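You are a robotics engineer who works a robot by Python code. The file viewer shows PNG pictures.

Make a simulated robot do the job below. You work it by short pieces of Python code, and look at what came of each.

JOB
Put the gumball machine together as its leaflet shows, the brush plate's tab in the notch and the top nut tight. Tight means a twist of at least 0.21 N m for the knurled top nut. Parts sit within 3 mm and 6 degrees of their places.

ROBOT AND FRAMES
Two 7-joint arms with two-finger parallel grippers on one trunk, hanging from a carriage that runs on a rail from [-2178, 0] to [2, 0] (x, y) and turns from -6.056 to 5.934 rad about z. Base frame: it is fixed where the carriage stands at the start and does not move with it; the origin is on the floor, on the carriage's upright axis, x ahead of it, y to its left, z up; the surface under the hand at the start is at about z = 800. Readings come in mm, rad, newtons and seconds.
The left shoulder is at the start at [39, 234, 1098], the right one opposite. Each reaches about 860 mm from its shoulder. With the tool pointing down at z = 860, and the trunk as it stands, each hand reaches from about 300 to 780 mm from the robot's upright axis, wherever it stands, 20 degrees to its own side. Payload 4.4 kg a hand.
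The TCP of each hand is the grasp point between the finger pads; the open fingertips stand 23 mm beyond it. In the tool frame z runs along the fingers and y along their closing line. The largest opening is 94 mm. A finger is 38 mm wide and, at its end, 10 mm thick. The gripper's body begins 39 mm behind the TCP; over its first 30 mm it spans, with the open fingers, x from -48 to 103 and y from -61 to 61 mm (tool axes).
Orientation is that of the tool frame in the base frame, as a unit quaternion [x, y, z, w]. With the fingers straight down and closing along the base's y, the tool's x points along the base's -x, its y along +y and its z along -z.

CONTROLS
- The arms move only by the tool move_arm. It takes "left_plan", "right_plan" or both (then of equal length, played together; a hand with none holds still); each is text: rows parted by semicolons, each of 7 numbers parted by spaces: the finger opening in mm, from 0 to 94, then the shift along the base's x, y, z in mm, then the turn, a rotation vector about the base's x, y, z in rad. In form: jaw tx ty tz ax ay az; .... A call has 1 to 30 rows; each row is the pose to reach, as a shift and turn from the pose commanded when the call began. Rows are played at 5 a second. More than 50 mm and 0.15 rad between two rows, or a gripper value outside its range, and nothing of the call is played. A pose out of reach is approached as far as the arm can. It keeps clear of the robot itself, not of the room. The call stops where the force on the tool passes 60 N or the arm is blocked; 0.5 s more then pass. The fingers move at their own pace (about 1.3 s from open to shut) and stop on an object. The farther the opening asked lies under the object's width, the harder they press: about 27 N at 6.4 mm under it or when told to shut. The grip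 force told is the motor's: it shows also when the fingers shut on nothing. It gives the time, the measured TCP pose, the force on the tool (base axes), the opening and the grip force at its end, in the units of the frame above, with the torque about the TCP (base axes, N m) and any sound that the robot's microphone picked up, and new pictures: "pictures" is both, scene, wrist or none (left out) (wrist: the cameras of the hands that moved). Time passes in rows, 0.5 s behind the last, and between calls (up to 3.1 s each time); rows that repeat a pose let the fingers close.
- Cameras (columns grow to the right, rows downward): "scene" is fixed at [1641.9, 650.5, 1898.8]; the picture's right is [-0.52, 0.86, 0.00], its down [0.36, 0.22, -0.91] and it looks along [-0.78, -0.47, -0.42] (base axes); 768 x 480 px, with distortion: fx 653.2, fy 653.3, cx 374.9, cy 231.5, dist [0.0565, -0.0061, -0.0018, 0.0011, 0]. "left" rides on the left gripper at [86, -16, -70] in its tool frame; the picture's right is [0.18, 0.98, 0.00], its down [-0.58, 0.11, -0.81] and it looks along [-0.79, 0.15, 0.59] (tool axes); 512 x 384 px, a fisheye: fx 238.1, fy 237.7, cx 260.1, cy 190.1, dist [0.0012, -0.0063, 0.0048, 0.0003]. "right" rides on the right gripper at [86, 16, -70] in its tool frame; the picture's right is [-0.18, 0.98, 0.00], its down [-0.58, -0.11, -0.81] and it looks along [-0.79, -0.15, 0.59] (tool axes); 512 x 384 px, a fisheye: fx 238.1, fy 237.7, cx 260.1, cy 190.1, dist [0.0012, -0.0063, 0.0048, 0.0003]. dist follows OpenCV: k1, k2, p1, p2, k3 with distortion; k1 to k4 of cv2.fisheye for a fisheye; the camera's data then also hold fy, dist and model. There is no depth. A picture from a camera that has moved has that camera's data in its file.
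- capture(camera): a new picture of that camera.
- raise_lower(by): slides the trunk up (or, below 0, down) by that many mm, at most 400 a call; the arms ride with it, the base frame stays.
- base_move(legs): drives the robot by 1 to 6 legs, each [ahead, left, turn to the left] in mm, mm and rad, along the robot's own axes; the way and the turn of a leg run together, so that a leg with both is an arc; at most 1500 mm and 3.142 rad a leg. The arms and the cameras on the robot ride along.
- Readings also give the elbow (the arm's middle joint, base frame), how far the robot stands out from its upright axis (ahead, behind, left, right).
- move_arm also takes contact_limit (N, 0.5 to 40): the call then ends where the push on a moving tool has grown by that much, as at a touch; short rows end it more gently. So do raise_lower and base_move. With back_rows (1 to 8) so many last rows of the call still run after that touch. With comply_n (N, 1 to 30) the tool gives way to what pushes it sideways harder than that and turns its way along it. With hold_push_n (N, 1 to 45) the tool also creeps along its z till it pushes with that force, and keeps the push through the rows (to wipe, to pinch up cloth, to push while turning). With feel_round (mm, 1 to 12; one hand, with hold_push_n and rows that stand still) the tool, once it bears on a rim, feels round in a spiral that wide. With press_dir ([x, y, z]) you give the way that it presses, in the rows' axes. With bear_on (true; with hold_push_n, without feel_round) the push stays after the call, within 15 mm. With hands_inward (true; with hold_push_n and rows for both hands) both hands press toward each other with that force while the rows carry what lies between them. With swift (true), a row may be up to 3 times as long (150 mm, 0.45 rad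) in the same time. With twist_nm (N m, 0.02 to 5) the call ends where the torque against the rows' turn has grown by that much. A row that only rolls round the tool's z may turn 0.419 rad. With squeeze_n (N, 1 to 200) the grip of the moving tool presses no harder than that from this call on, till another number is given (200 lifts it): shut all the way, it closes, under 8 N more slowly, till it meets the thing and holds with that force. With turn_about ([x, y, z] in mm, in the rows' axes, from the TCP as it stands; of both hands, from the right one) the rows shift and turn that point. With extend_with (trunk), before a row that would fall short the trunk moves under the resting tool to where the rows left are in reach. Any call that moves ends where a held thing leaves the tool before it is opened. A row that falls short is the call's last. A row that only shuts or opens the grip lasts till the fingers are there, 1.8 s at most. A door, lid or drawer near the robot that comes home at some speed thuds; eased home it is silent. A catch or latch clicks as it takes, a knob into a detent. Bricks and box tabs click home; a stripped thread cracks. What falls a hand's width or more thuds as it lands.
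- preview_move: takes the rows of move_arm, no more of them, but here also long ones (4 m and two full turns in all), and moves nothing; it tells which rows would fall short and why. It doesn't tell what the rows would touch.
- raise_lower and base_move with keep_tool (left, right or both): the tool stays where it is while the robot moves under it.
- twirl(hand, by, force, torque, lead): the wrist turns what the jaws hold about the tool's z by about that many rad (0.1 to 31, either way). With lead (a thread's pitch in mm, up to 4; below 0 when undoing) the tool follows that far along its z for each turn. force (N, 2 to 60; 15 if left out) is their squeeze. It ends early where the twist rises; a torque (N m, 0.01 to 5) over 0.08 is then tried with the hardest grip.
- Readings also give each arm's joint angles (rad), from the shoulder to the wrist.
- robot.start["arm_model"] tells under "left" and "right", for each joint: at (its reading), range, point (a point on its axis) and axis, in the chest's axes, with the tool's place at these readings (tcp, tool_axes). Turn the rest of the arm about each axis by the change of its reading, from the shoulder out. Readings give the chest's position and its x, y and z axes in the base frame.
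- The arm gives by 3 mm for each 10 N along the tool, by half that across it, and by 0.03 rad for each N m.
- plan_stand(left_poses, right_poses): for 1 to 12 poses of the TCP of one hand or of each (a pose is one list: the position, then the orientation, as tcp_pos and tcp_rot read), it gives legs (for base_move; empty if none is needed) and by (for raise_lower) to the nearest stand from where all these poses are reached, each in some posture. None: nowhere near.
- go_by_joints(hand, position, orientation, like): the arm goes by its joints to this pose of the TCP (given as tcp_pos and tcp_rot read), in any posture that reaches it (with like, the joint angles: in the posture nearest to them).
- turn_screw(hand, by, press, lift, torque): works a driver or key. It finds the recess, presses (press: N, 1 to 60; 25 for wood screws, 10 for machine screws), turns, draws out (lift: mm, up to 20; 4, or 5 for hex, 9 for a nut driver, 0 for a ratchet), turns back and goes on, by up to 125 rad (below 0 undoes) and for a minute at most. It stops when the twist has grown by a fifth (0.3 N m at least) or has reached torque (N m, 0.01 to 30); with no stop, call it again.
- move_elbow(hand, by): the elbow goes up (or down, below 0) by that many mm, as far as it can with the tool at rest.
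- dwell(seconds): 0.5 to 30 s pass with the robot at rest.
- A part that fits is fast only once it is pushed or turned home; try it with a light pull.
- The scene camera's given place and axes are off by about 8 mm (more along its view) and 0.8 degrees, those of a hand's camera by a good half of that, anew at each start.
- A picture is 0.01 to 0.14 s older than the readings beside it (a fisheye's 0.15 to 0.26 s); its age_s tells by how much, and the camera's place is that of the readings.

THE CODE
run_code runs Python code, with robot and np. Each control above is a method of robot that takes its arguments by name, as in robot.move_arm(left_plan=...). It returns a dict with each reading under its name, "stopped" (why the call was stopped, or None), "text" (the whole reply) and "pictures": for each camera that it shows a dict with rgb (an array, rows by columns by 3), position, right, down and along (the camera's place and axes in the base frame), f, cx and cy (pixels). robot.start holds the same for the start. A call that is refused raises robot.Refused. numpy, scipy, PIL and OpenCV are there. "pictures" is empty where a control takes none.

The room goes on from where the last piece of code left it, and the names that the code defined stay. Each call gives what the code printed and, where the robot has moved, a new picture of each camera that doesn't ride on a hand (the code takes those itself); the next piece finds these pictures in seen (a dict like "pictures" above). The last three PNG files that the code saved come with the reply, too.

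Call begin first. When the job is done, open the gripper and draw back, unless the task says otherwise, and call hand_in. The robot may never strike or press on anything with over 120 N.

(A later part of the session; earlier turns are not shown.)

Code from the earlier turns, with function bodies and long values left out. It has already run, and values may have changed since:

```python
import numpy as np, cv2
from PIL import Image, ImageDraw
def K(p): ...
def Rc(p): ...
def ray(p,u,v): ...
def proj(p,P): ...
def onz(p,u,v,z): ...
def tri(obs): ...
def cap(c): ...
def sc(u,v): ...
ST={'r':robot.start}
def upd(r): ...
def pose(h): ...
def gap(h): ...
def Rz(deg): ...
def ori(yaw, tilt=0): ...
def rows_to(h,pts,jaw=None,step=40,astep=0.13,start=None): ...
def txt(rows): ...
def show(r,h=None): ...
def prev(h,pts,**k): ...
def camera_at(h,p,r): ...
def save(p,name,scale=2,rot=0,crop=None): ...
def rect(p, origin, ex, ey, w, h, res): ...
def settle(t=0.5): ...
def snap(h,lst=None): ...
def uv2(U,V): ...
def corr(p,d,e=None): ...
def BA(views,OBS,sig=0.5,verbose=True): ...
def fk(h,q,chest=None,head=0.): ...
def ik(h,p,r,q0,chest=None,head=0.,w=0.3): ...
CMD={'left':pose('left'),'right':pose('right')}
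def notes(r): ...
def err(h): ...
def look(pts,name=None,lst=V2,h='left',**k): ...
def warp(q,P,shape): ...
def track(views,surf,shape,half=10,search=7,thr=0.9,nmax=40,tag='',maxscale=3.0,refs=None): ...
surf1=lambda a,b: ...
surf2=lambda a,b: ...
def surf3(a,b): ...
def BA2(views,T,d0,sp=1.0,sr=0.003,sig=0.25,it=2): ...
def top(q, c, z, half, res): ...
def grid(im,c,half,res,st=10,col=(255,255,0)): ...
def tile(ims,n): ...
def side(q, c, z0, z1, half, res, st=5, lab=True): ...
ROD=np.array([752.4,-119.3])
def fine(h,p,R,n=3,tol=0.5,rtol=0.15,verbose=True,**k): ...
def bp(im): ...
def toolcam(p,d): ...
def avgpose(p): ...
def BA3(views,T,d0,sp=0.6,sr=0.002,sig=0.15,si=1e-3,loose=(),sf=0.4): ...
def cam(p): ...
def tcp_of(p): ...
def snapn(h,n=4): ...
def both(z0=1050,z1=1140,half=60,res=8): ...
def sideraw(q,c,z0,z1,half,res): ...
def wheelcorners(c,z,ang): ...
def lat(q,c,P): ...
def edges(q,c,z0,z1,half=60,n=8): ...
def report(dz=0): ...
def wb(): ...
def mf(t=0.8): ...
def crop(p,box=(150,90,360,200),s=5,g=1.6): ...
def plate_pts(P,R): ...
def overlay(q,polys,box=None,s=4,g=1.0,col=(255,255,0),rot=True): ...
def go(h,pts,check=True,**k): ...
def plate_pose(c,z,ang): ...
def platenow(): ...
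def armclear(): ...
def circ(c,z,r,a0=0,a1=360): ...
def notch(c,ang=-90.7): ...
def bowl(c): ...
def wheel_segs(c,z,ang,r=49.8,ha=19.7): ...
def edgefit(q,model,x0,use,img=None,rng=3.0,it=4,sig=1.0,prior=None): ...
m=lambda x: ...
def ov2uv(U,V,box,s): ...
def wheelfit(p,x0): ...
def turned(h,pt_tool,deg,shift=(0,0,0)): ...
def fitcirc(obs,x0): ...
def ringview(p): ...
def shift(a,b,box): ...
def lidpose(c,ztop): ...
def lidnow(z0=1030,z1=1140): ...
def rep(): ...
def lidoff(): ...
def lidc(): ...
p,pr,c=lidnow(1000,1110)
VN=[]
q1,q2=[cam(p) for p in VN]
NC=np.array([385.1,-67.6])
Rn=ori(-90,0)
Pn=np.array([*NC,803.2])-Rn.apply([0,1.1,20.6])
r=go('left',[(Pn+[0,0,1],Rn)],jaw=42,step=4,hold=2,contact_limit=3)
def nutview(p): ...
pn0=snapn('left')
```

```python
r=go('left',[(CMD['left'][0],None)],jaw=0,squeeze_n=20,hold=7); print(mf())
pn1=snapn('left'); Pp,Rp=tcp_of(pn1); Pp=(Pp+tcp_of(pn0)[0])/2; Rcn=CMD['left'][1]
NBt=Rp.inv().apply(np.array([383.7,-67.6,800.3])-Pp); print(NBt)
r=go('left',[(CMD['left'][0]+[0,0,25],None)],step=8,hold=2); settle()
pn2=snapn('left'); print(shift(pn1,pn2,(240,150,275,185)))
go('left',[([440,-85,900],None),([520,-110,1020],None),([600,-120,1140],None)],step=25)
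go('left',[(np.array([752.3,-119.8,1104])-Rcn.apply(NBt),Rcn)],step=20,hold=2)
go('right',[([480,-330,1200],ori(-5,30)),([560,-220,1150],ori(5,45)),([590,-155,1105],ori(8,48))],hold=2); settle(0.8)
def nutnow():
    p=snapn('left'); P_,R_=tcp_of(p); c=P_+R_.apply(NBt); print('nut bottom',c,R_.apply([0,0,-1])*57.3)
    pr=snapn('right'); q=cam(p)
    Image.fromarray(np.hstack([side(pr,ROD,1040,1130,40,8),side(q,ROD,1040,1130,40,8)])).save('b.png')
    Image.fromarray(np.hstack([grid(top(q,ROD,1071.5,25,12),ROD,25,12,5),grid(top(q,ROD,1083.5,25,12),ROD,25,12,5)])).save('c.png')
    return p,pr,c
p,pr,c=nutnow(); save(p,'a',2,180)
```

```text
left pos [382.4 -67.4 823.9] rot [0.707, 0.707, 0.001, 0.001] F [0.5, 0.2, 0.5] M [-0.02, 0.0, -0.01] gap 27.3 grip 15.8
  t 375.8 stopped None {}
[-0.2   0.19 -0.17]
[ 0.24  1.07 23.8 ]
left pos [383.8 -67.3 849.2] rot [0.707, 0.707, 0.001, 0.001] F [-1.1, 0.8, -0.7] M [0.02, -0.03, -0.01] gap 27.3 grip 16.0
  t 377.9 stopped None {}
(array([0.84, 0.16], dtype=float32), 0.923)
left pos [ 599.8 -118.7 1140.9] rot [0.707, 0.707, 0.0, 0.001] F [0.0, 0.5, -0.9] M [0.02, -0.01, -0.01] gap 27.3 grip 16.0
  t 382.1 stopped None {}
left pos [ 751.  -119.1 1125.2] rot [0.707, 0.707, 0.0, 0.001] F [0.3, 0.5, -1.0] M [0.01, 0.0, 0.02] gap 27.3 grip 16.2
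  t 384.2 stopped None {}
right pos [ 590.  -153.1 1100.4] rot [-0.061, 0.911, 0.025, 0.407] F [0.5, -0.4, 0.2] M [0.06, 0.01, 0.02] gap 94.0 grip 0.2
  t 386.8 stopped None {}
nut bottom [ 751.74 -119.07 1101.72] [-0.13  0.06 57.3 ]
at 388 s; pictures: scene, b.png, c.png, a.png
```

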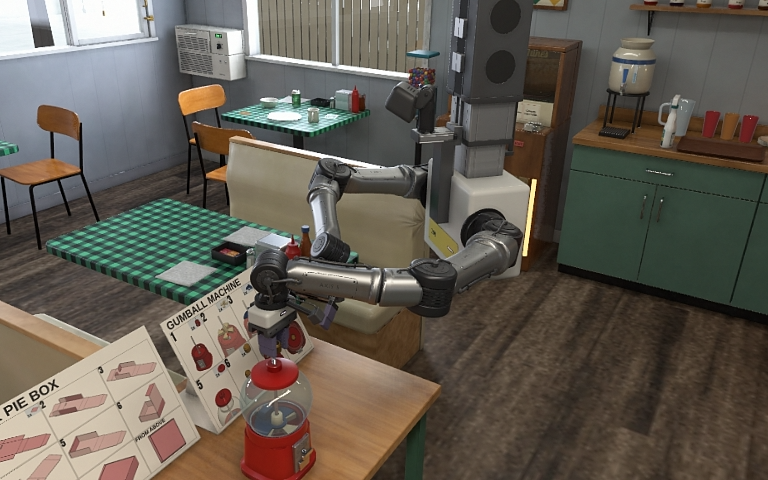

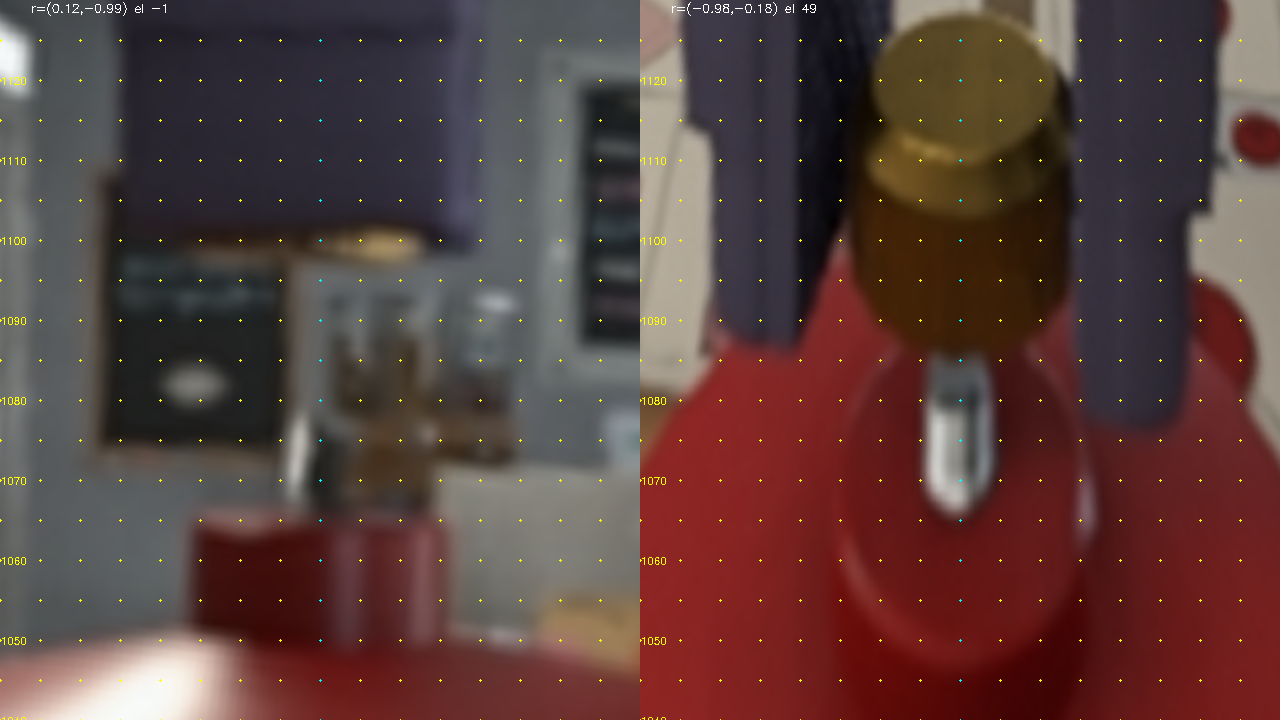

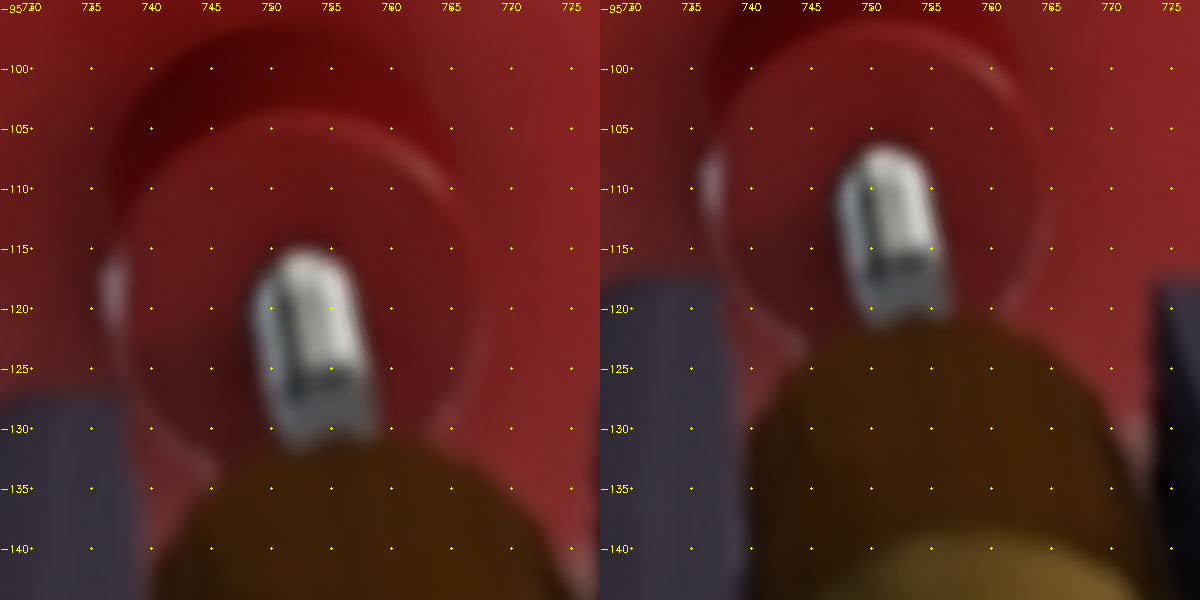

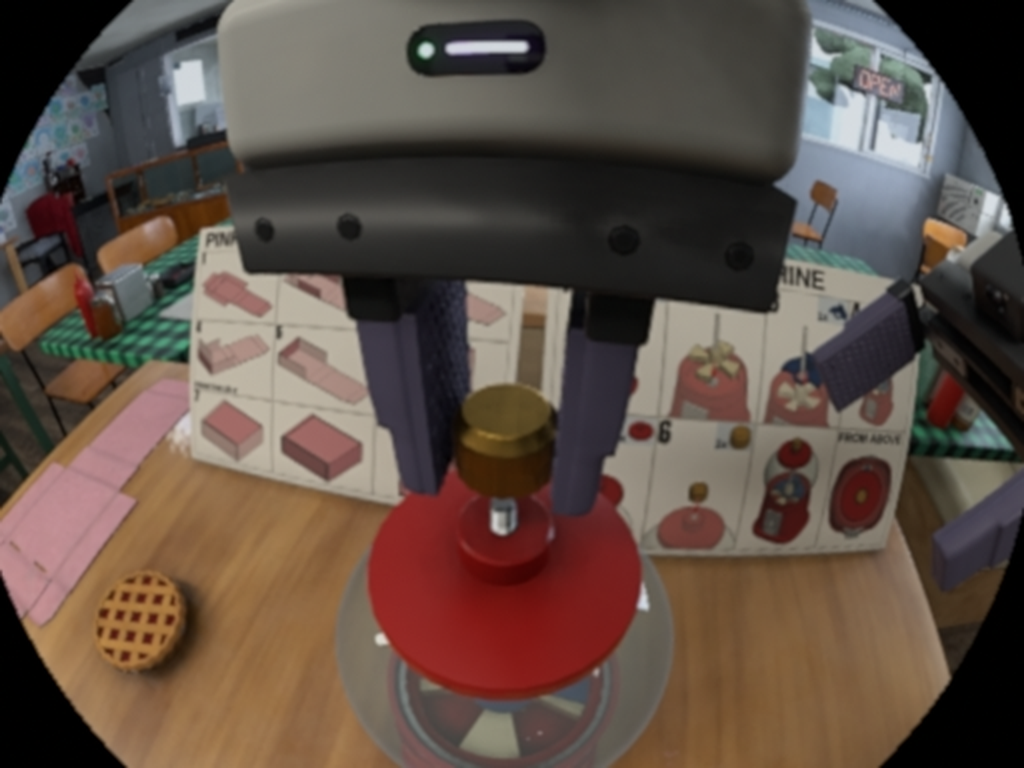

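```python
r=go('left',[(CMD['left'][0]+[0.6,-0.2,-14],None)],step=2,hold=2,contact_limit=2.5,quiet=True); print(mf())
p,pr,c=nutnow()
```

```text
[ 0.42 -0.12 -0.8 ]
nut bottom [ 753.02 -119.96 1090.17] [-0.19  0.04 57.3 ]
at 391 s; pictures: scene, b.png, c.png
```

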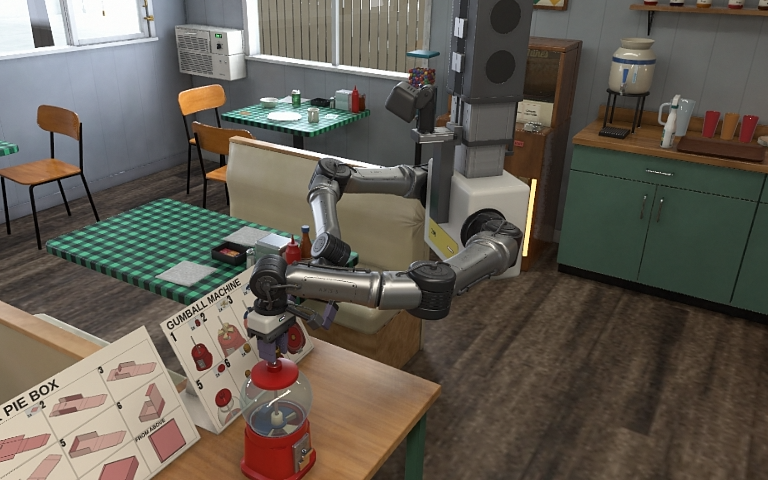

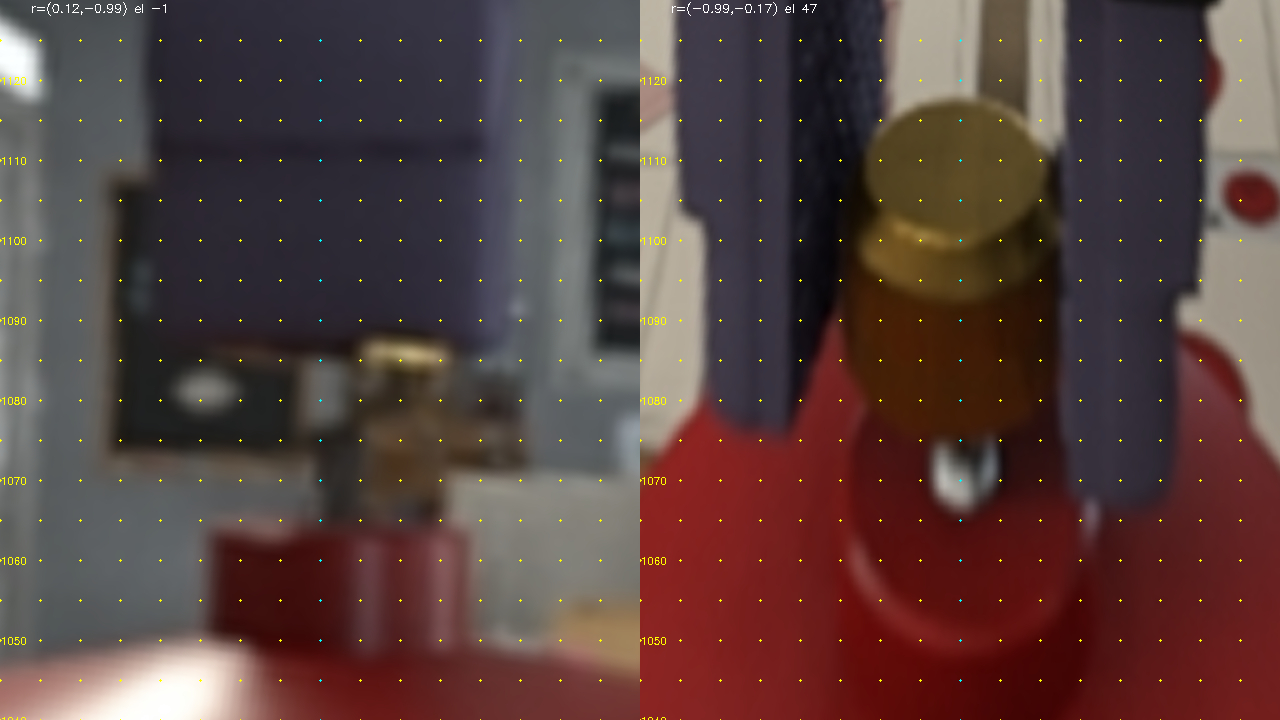

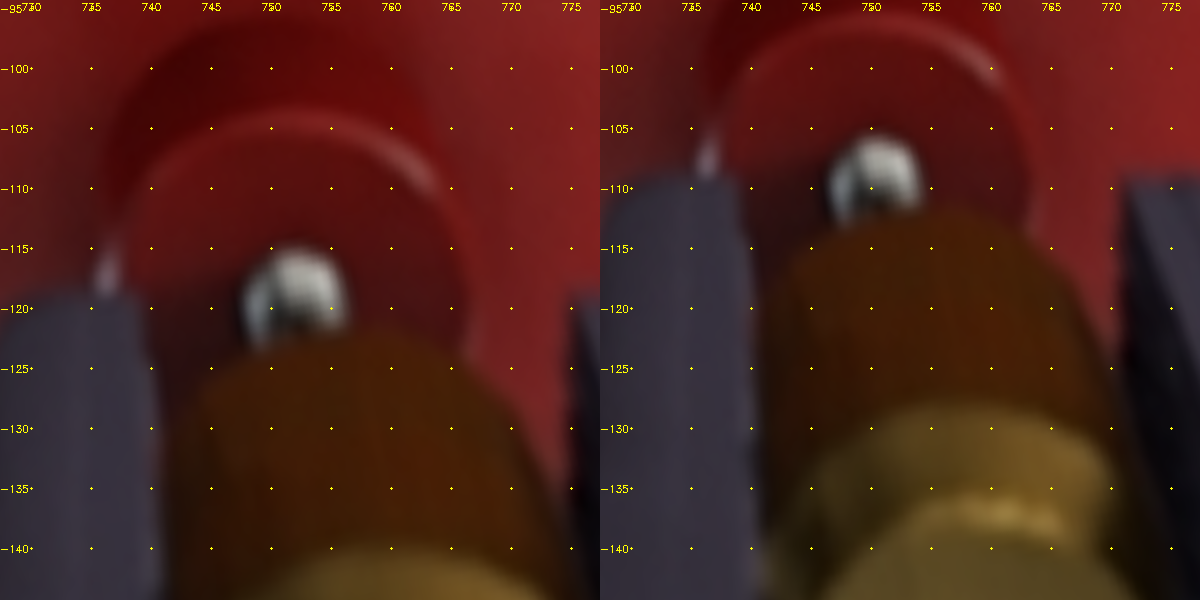

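```python
r=go('left',[(CMD['left'][0]+[-0.9,0,-3],None)],step=1.5,hold=2,contact_limit=2.5,quiet=True); print(mf())
p,pr,c=nutnow()
r=go('left',[(CMD['left'][0]+[0,0,-14],None)],step=0.7,contact_limit=3.5,quiet=True); print(mf(),ST['r']['left_moment'])
p,pr,c=nutnow(); print(ST['r']['left_joint angles'])
```

```text
[ 0.09  0.15 -0.66]
nut bottom [ 751.32 -118.55 1085.56] [-0.15  0.05 57.3 ]
  (cmd reset)
left pos [ 750.4 -121.1 1103. ] rot [0.707, 0.707, 0.001, 0.004] F [1.8, -2.7, -1.3] M [-0.04, -0.05, -0.01] gap 27.3 grip 15.6
  t 395.6 stopped stopped in row 12 (left hand): the force on the tool changed by as much as was asked; the commanded pose now lies on the row's line, as far along as the tool got {}
  >> stopped in row 12 (left hand): the force on the tool changed by as much as was asked; the commanded pose now lies on the row's line, as far along as the tool got
[ 1.75 -2.49 -0.71] [-0.12, -0.05, 0.0]
nut bottom [ 752.23 -120.54 1079.29] [-0.43  0.23 57.3 ]
[1.688, 0.78, -1.581, 1.093, 1.607, -1.667, -0.538]
at 396 s; pictures: scene, b.png, c.png
```

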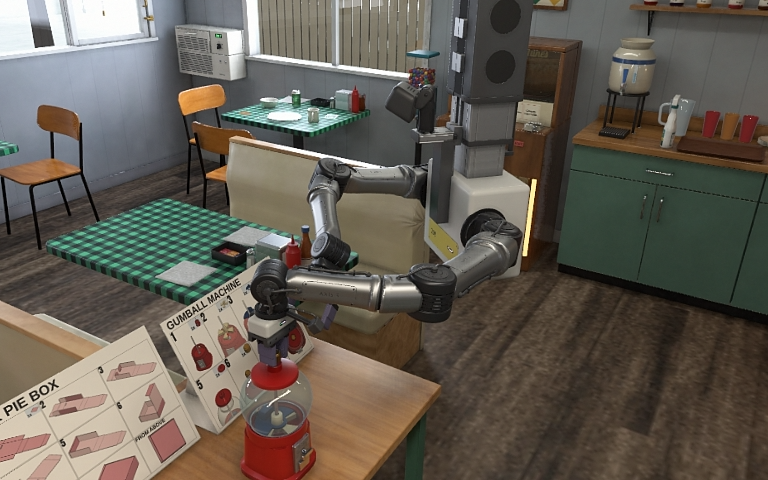

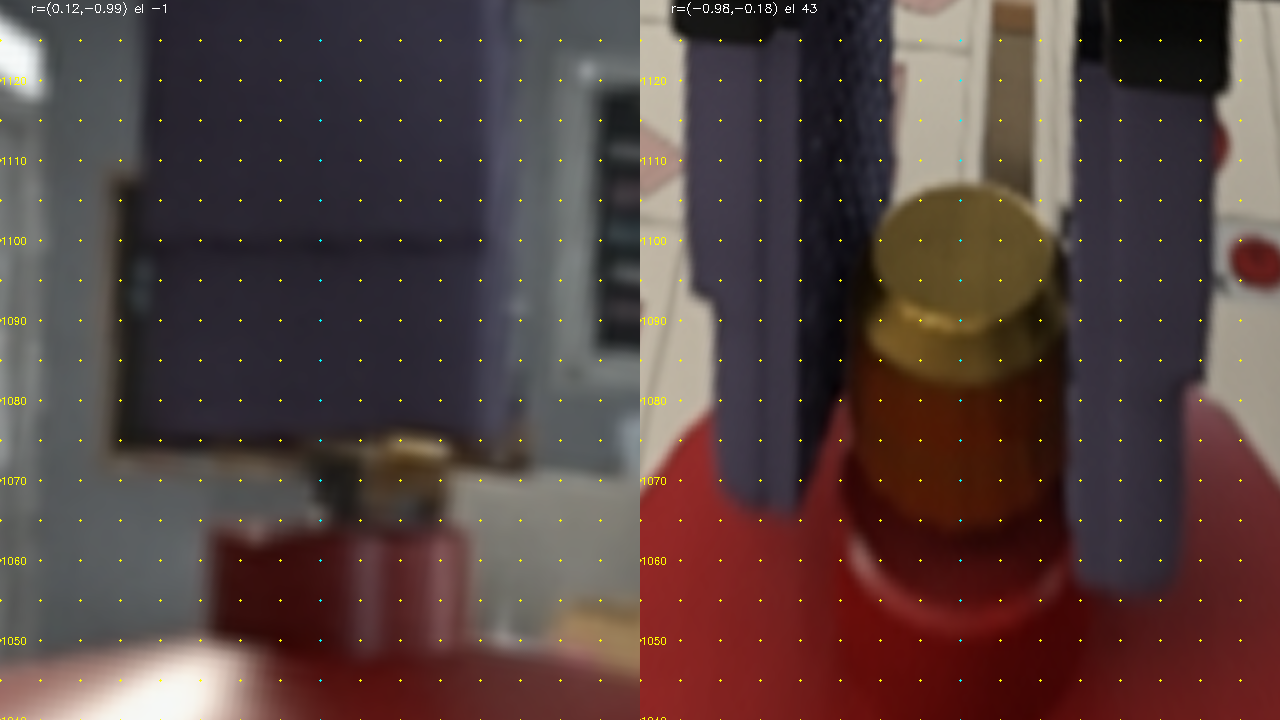

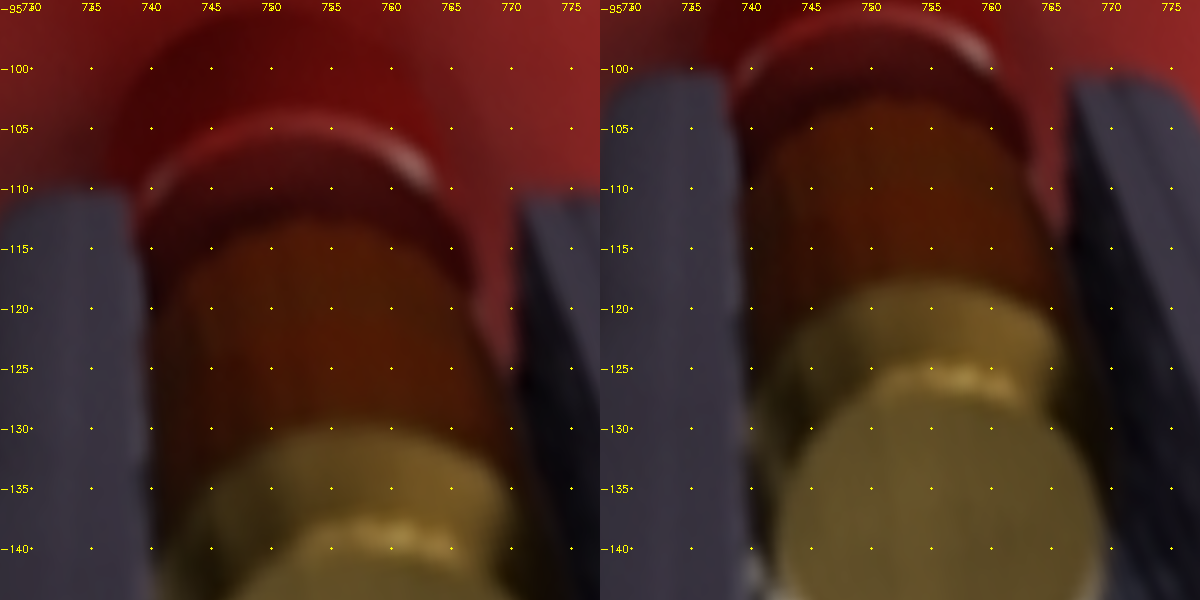

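```python
def nb():
    P,R=pose('left'); return P+R.apply(NBt)
def fm(n=4):
    F=[];M=[]
    for i in range(n):
        r=settle(0.5); F.append(r['left_mean force']); M.append(r['left_moment'])
    return np.mean(F,0),np.mean(M,0)
def relax(tol=0.8,n=3):
    F,M=fm(2)
    for i in range(n):
        if np.hypot(*F[:2])<tol: break
        d=np.clip(F[:2]*0.25,-0.8,0.8)
        go('left',[(CMD['left'][0]+[d[0],d[1],0],None)],hold=1,quiet=True); F,M=fm(2)
    print('relaxed',nb(),F,M); return F,M
relax()
r=go('left',[(CMD['left'][0]+[0,0,-6],None)],step=0.4,contact_limit=4,quiet=True); print(nb(),*fm())
p,pr,c=nutnow()
```

```text
relaxed [ 751.6  -120.9  1078.91] [ 0.48 -0.47 -0.48] [-0.04 -0.01  0.  ]
  (cmd reset)
left pos [ 751.2 -120.8 1098.4] rot [0.708, 0.707, 0.001, 0.001] F [0.9, -0.8, -0.4] M [0.02, 0.02, 0.01] gap 27.3 grip 16.0
  t 401.2 stopped stopped in row 9 (left hand): the force on the tool changed by as much as was asked; the commanded pose now lies on the row's line, as far along as the tool got {}
  >> stopped in row 9 (left hand): the force on the tool changed by as much as was asked; the commanded pose now lies on the row's line, as far along as the tool got
[ 752.34 -120.57 1074.61] [ 0.41 -3.09 -0.49] [-0.02  0.09  0.01]
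nut bottom [ 752.47 -120.2  1074.69] [-0.06  0.17 57.3 ]
at 403 s; pictures: scene, b.png, c.png
```

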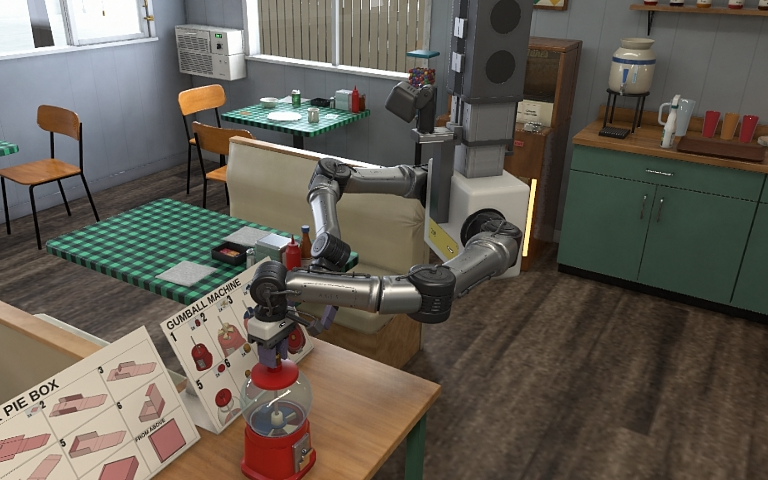

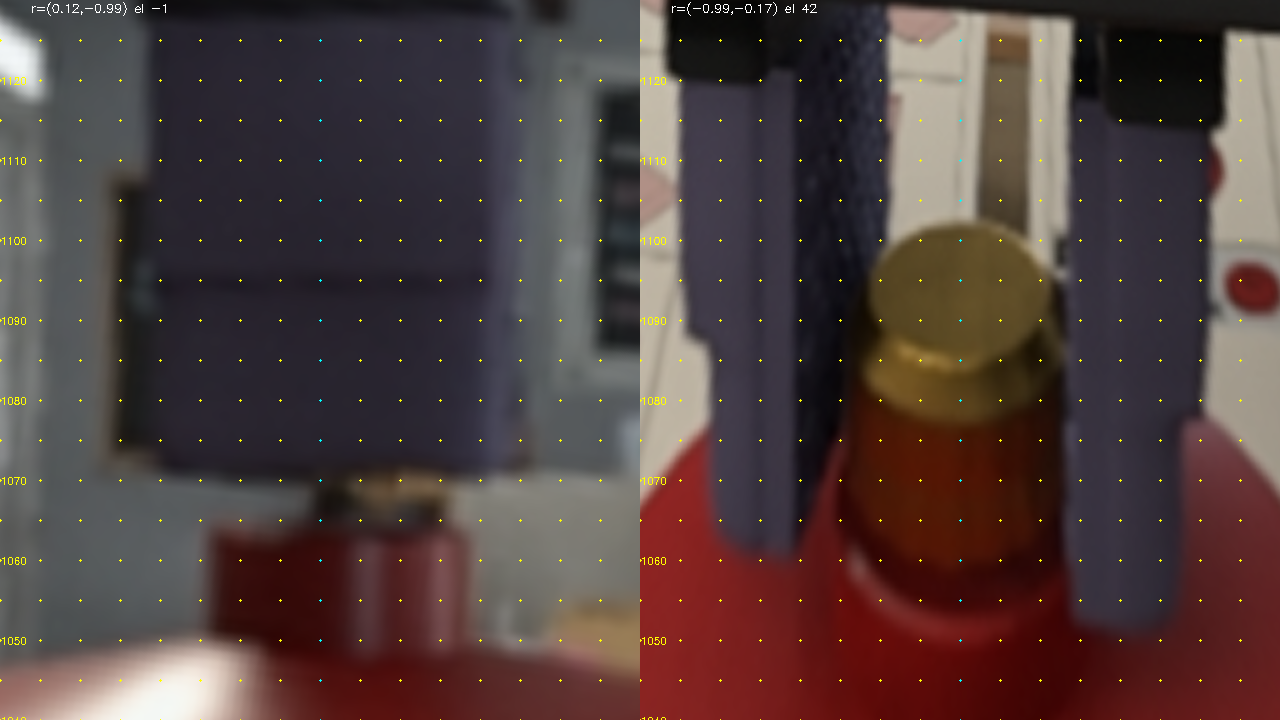

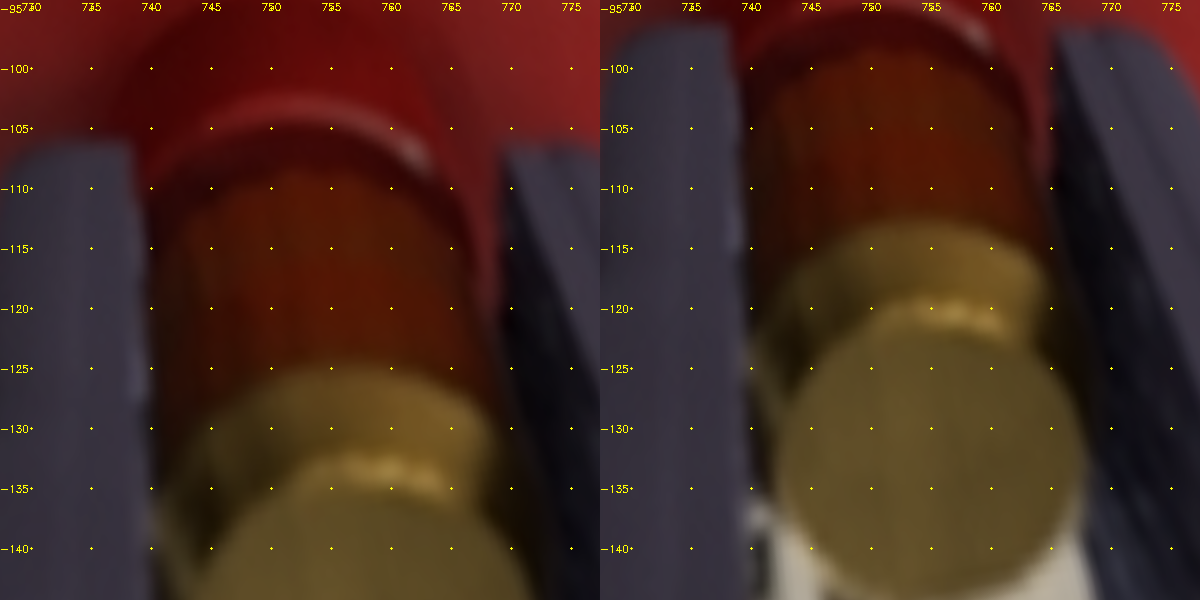

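```python
relax()
for i in range(4):
    go('left',[(CMD['left'][0]+[0,0,-0.6],None)],hold=1,quiet=True); F,M=fm(2); print(nb(),F,M)
    if F[2]>2.0 or np.hypot(*F[:2])>4: break
p,pr,c=nutnow()
```

```text
relaxed [ 752.4  -120.66 1074.6 ] [ 0.86 -0.88 -2.82] [-0.02  0.08  0.01]
[ 752.4  -120.66 1074.6 ] [-2.34 -1.21  0.23] [-0.01  0.07  0.03]
[ 752.47 -120.66 1074.61] [-0.83  0.03  2.74] [-0.02  0.05  0.03]
nut bottom [ 752.58 -121.05 1074.69] [-0.26  0.19 57.3 ]
at 412 s; pictures: scene, b.png, c.png
```

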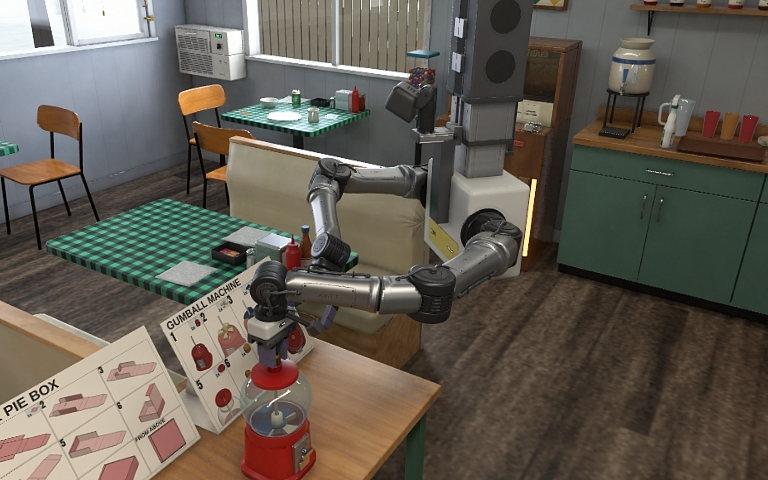

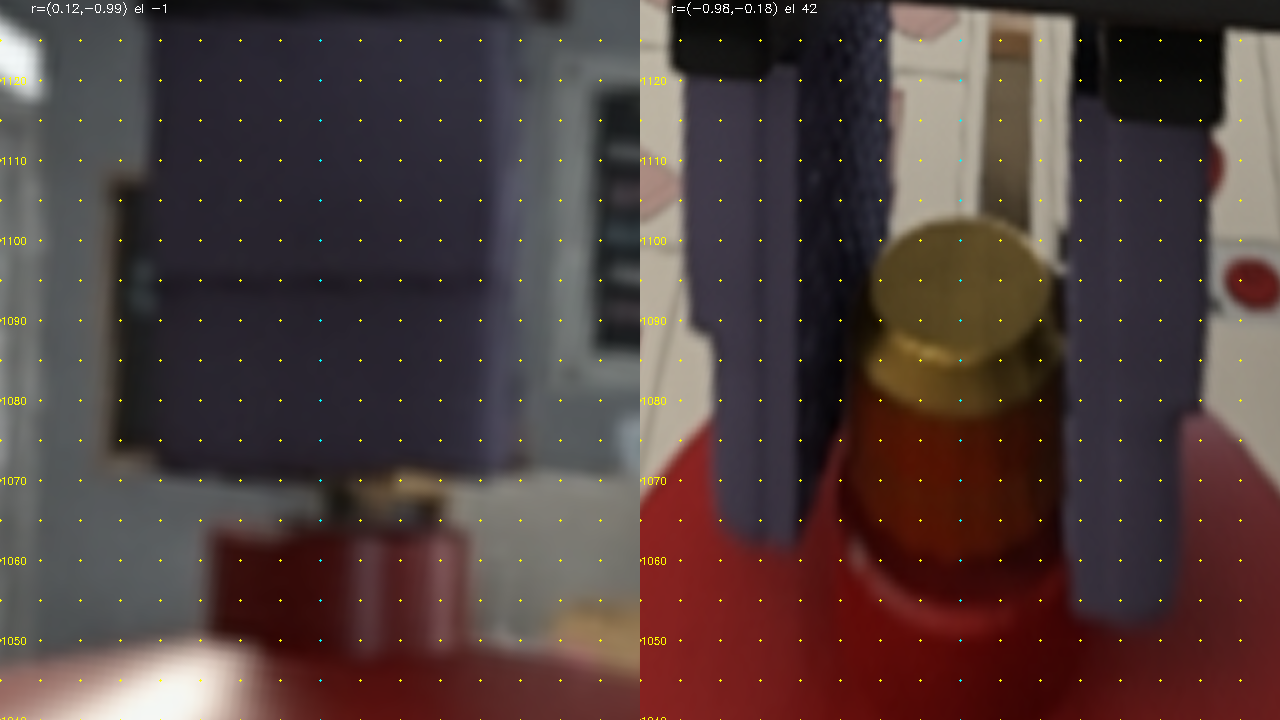

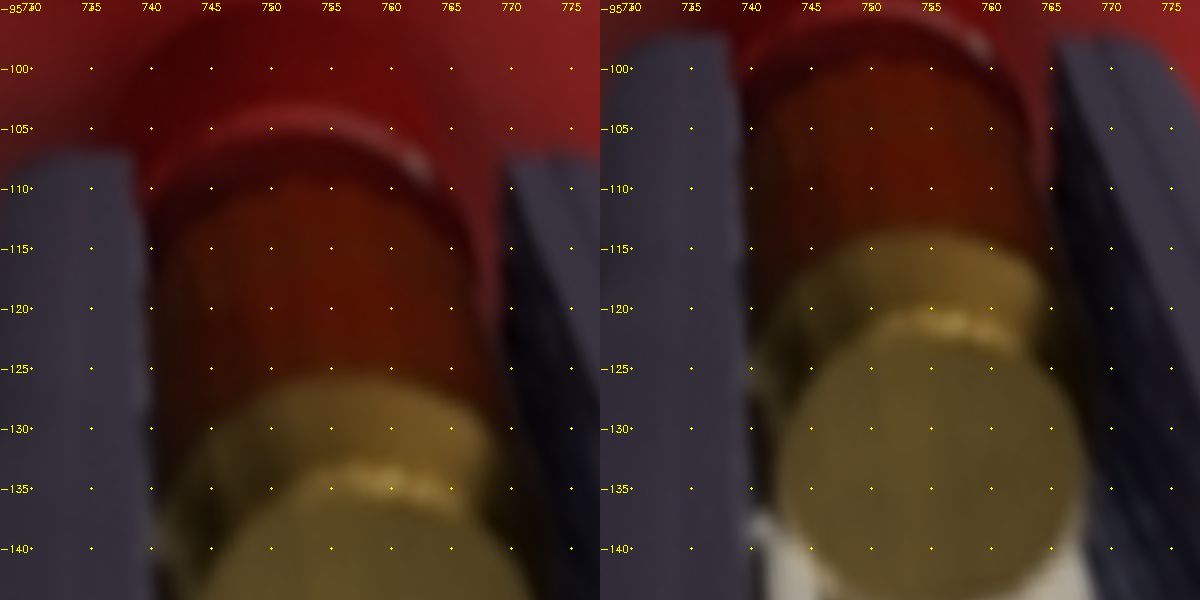

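```python
def roll(deg,dz=0,astep=0.1,**k):
    P,R=CMD['left']
    n=int(np.ceil(abs(deg)/90)); pts=[(P+[0,0,dz*(i+1)/n],Rz(deg*(i+1)/n)*R) for i in range(n)]
    return go('left',pts,astep=astep,quiet=True,**k)
def yaw():
    v=pose('left')[1].apply([-1,0,0]); return np.degrees(np.arctan2(v[1],v[0]))
for i in range(2):
    r=roll(-45,twist_nm=0.12,hold=1); F,M=fm(2); print(round(yaw(),1),nb(),F,M,ST['r']['left_joint angles'][6])
    if r['stopped'] or np.hypot(*F[:2])>5: break
p,pr,c=nutnow(); print(r['text'])
```

```text
-135.0 [ 753.48 -121.31 1075.5 ] [-2.83  2.15 -0.63] [-0.05  0.    0.04] -1.323
-179.8 [ 750.4  -120.37 1074.3 ] [-7.38  4.06  2.61] [-0.01  0.09  0.03] -2.112
nut bottom [ 750.62 -120.41 1074.6 ] [ 0.33 -0.03 57.3 ]
time: 416.7
left_tcp_pos: [750.3, -119.3, 1098.1]
left_tcp_rot: [1.0, 0.001, -0.003, -0.002]
left_wrist_force: [-7.7, 3.4, 1.3]
left_moment: [0.03, 0.07, 0.01]
left_finger_gap: 27.3
left_finger_force: 16.2
left_joint angles: [1.648, 0.778, -1.532, 1.084, 1.58, -1.681, -2.11]
left_elbow: [557.5, 137.2, 1225.6]
right_tcp_pos: [589.1, -153.5, 1099.6]
right_tcp_rot: [-0.061, 0.911, 0.026, 0.407]
right_wrist_force: [0.0, 0.1, 0.2]
right_moment: [0.0, 0.01, 0.0]
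right_finger_gap: 94.0
right_finger_force: 0.1
right_joint angles: [1.812, -0.211, -1.861, 1.295, -1.937, 0.693, -2.162]
right_elbow: [208.2, -353.5, 1276.2]
left joints allow a turn about the tool's z of: [0.873, -5.061]
trunk travel left (down, up): [-582.0, 188.0]
robot x, y, heading: [-8.4, -0.6, -0.723]
stands out: [724.0, 94.0, 542.0, 303.0]
chest position: [-2.2, -0.3, 1203.7]
chest axes: [[0.7514, -0.6599, -0.0007], [0.6599, 0.7514, -0.0001], [0.0006, -0.0003, 1.0]]
at 418 s; pictures: scene, b.png, c.png
```

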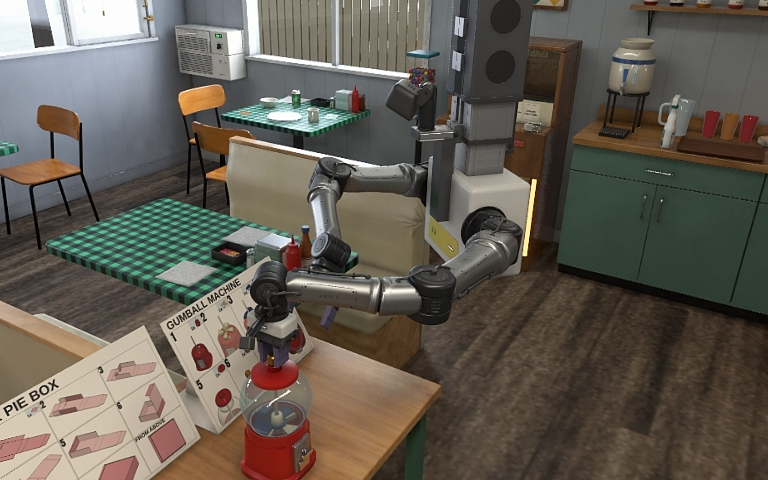

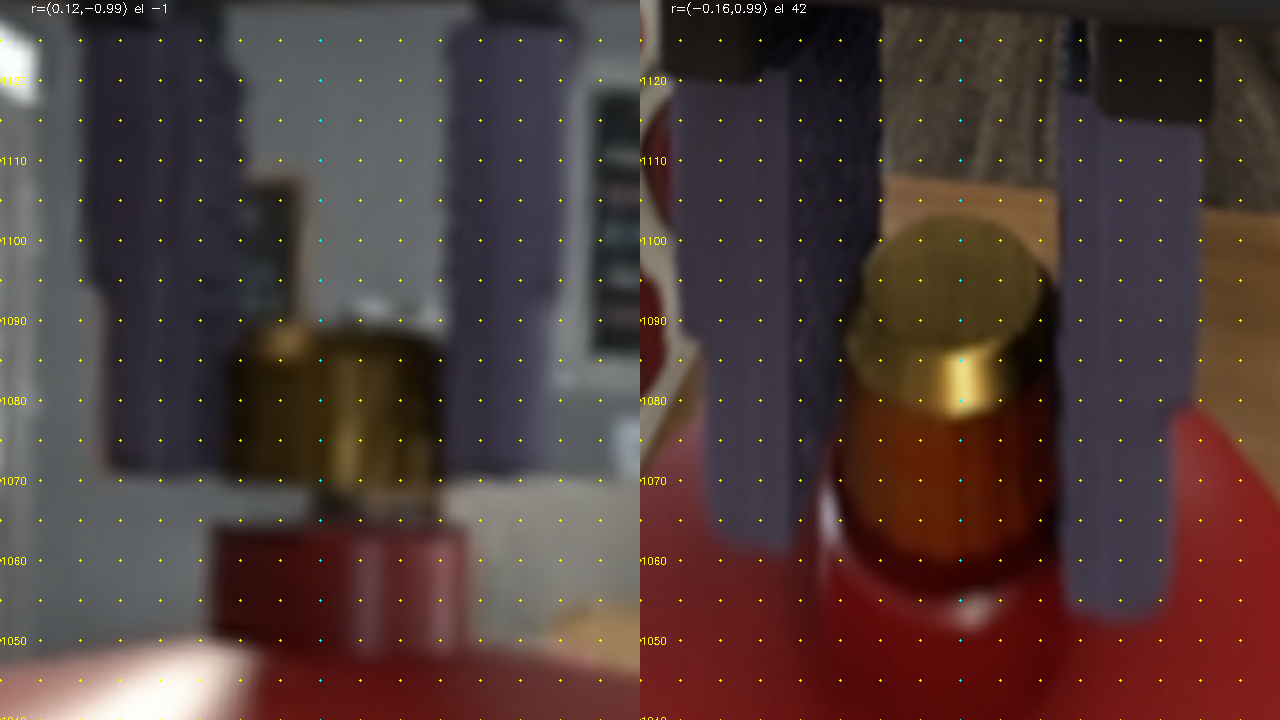

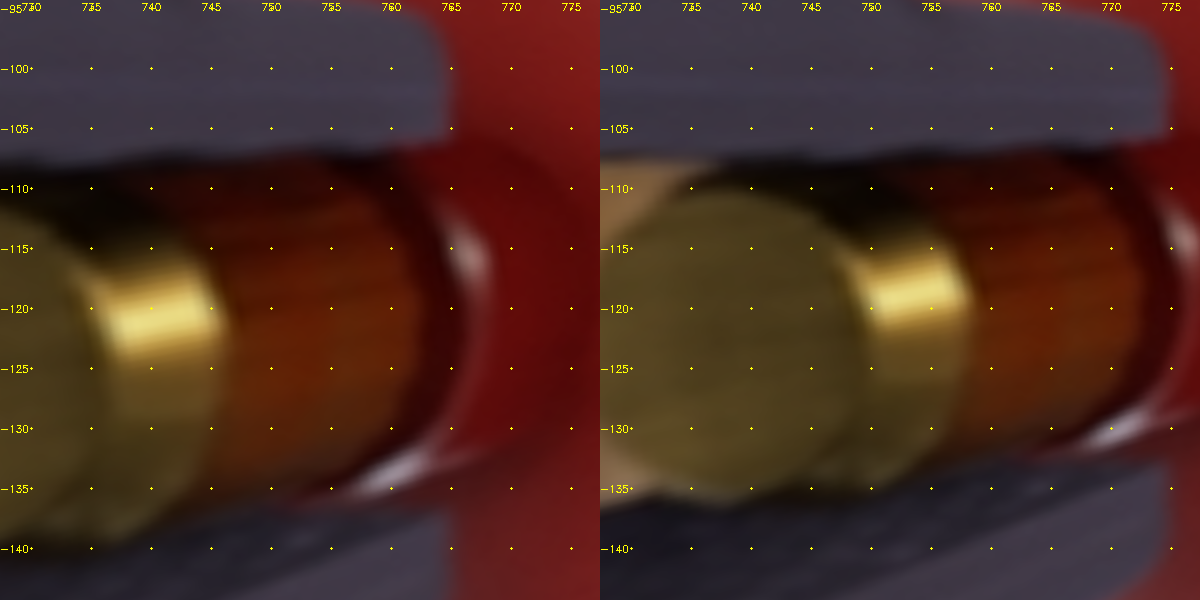

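```python
go('left',[(CMD['left'][0],None)],jaw=38,hold=4,quiet=True); print(fm(2))
go('right',[([555,-160,1100],ori(8,48))],hold=1,quiet=True)
go('left',[(CMD['left'][0]+[-0.45,1.2,0.5],None)],hold=1,quiet=True)
roll(160,astep=0.14,hold=2); settle(); print(round(yaw(),1),pose('left')[0],ST['r']['left_joint angles'][6])
p,pr,c=nutnow()
go('left',[(CMD['left'][0],None)],jaw=0,squeeze_n=20,hold=6,quiet=True); F,M=fm(2); print('gripped',F,M)
for i in range(4):
    r=roll(-45,dz=-0.2,twist_nm=0.12,hold=1); F,M=fm(2); print(round(yaw(),1),nb(),F,M)
    if r['stopped'] or np.hypot(*F[:2])>6: break
p,pr,c=nutnow()
```

```text
(array([-0.04,  0.08,  0.28]), array([ 0.01,  0.01, -0.01]))
-20.1 [ 750.7 -120.7 1099.1] 0.684
nut bottom [ 750.47 -118.73 1075.04] [-0.09 -0.32 57.3 ]
gripped [0.12 0.14 0.04] [-0.03  0.02  0.01]
-65.1 [ 752.19 -118.64 1074.71] [0.45 2.74 0.18] [0.01 0.01 0.04]
-110.1 [ 753.13 -119.7  1074.51] [ 5.78  0.47 -0.14] [0.03 0.07 0.01]
-155.0 [ 754.   -120.02 1075.31] [4.49 1.25 0.19] [ 0.02 -0.04  0.  ]
159.6 [ 752.33 -121.15 1074.11] [ 5.53 -1.71 -0.07] [ 0.02 -0.01  0.04]
nut bottom [ 752.57 -121.39 1074.22] [-0.21  0.2  57.3 ]
at 443 s; pictures: scene, b.png, c.png
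```

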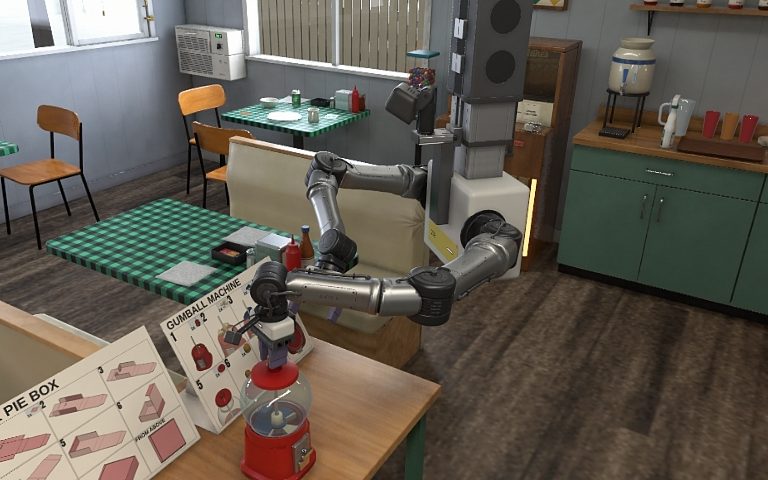

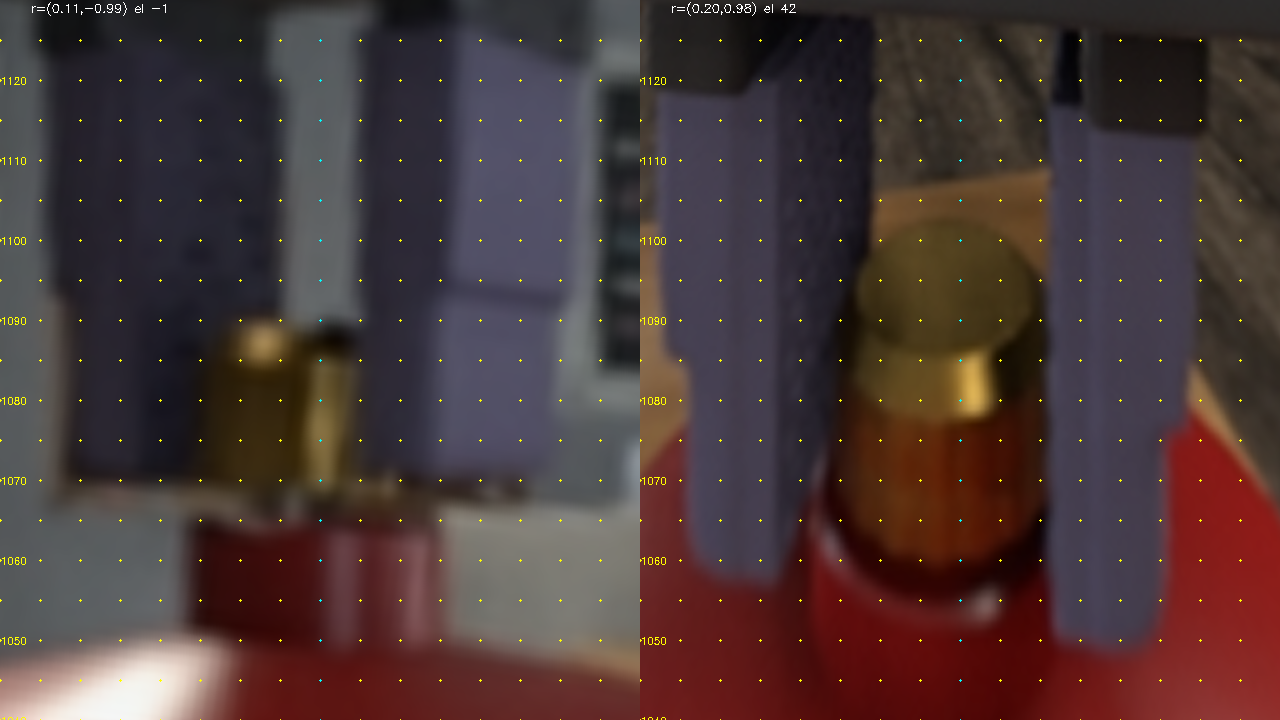

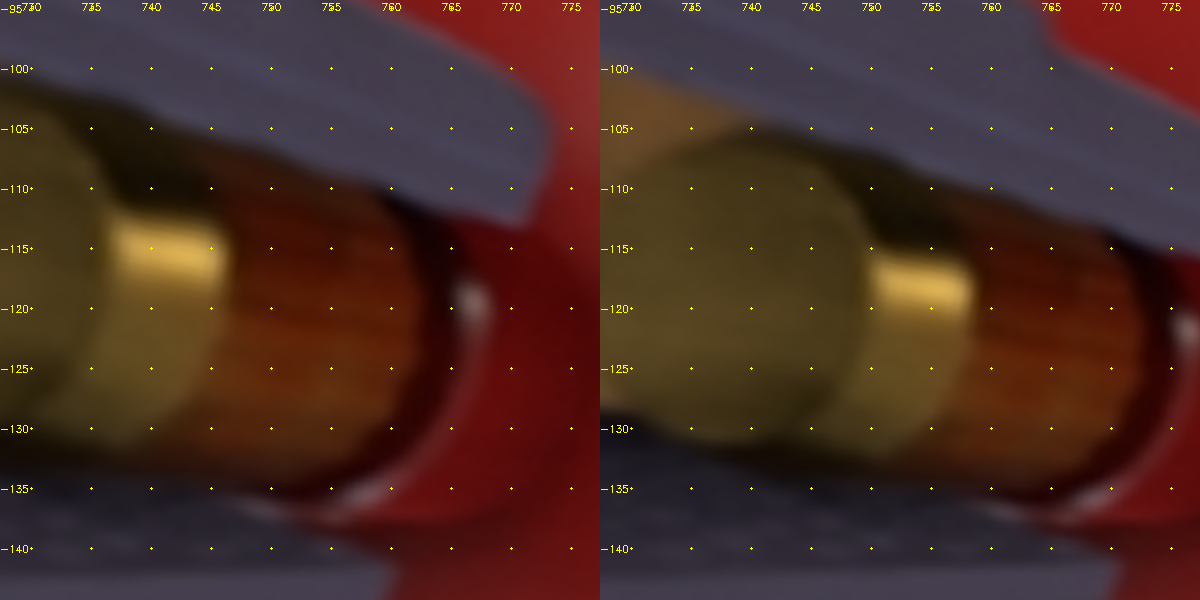

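```python
def cmdyaw():
    v=CMD['left'][1].apply([-1,0,0]); y=np.degrees(np.arctan2(v[1],v[0])); return y-360 if y>90 else y
def regrip(shift=(0,0,0),y0=-20,sq=20):
    go('left',[(CMD['left'][0],None)],jaw=38,hold=4,quiet=True)
    if np.any(shift): go('left',[(CMD['left'][0]+np.array(shift),None)],quiet=True)
    roll(y0-cmdyaw(),astep=0.14,hold=1)
    go('left',[(CMD['left'][0],None)],jaw=0,squeeze_n=sq,hold=6,quiet=True); F,M=fm(2); print('gripped',nb(),F,M)
TURN=270; tight=False
def stroke():
    global TURN,tight
    Fs=[]
    for i in range(4):
        y=yaw()
        r=roll(-45,dz=-0.18,astep=0.08,twist_nm=0.1,hold=1); F,M=fm(2); TURN+=(y-yaw())%360; Fs.append(F); print(round(TURN),round(yaw(),1),nb(),F,M)
        if r['stopped'] or M[2]>0.09: tight=True; break
        if np.hypot(*F[:2])>8: break
    return np.array(Fs)
regrip((0.6,0,0)); Fs=stroke()
if not tight:
    regrip(np.r_[np.clip(Fs[-1,:2]*0.1,-0.6,0.6),0]); Fs=stroke()
p,pr,c=nutnow()
```

```text
Traceback (most recent call last):
  File "code81", line 19, in <module>
    regrip((0.6,0,0)); Fs=stroke()
    ~~~~~~^^^^^^^^^^^
  File "code81", line 7, in regrip
    roll(y0-cmdyaw(),astep=0.14,hold=1)
    ~~~~^^^^^^^^^^^^^^^^^^^^^^^^^^^^^^^
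  File "code79", line 5, in roll
    return go('left',pts,astep=astep,quiet=True,**k)
  File "code45", line 9, in go
    assert 'every row is in reach' in t,t
           ^^^^^^^^^^^^^^^^^^^^^^^^^^^^
AssertionError: left hand would fall short: row 27 (row 27: joint 7 at its end (1 is at the shoulder); short by 1.0 mm and 2.601 rad; another posture of the arm reaches the last pose; with extend_with the robot looks for a place from which the rows are in reach)
at 446 s; pictures: scene
```

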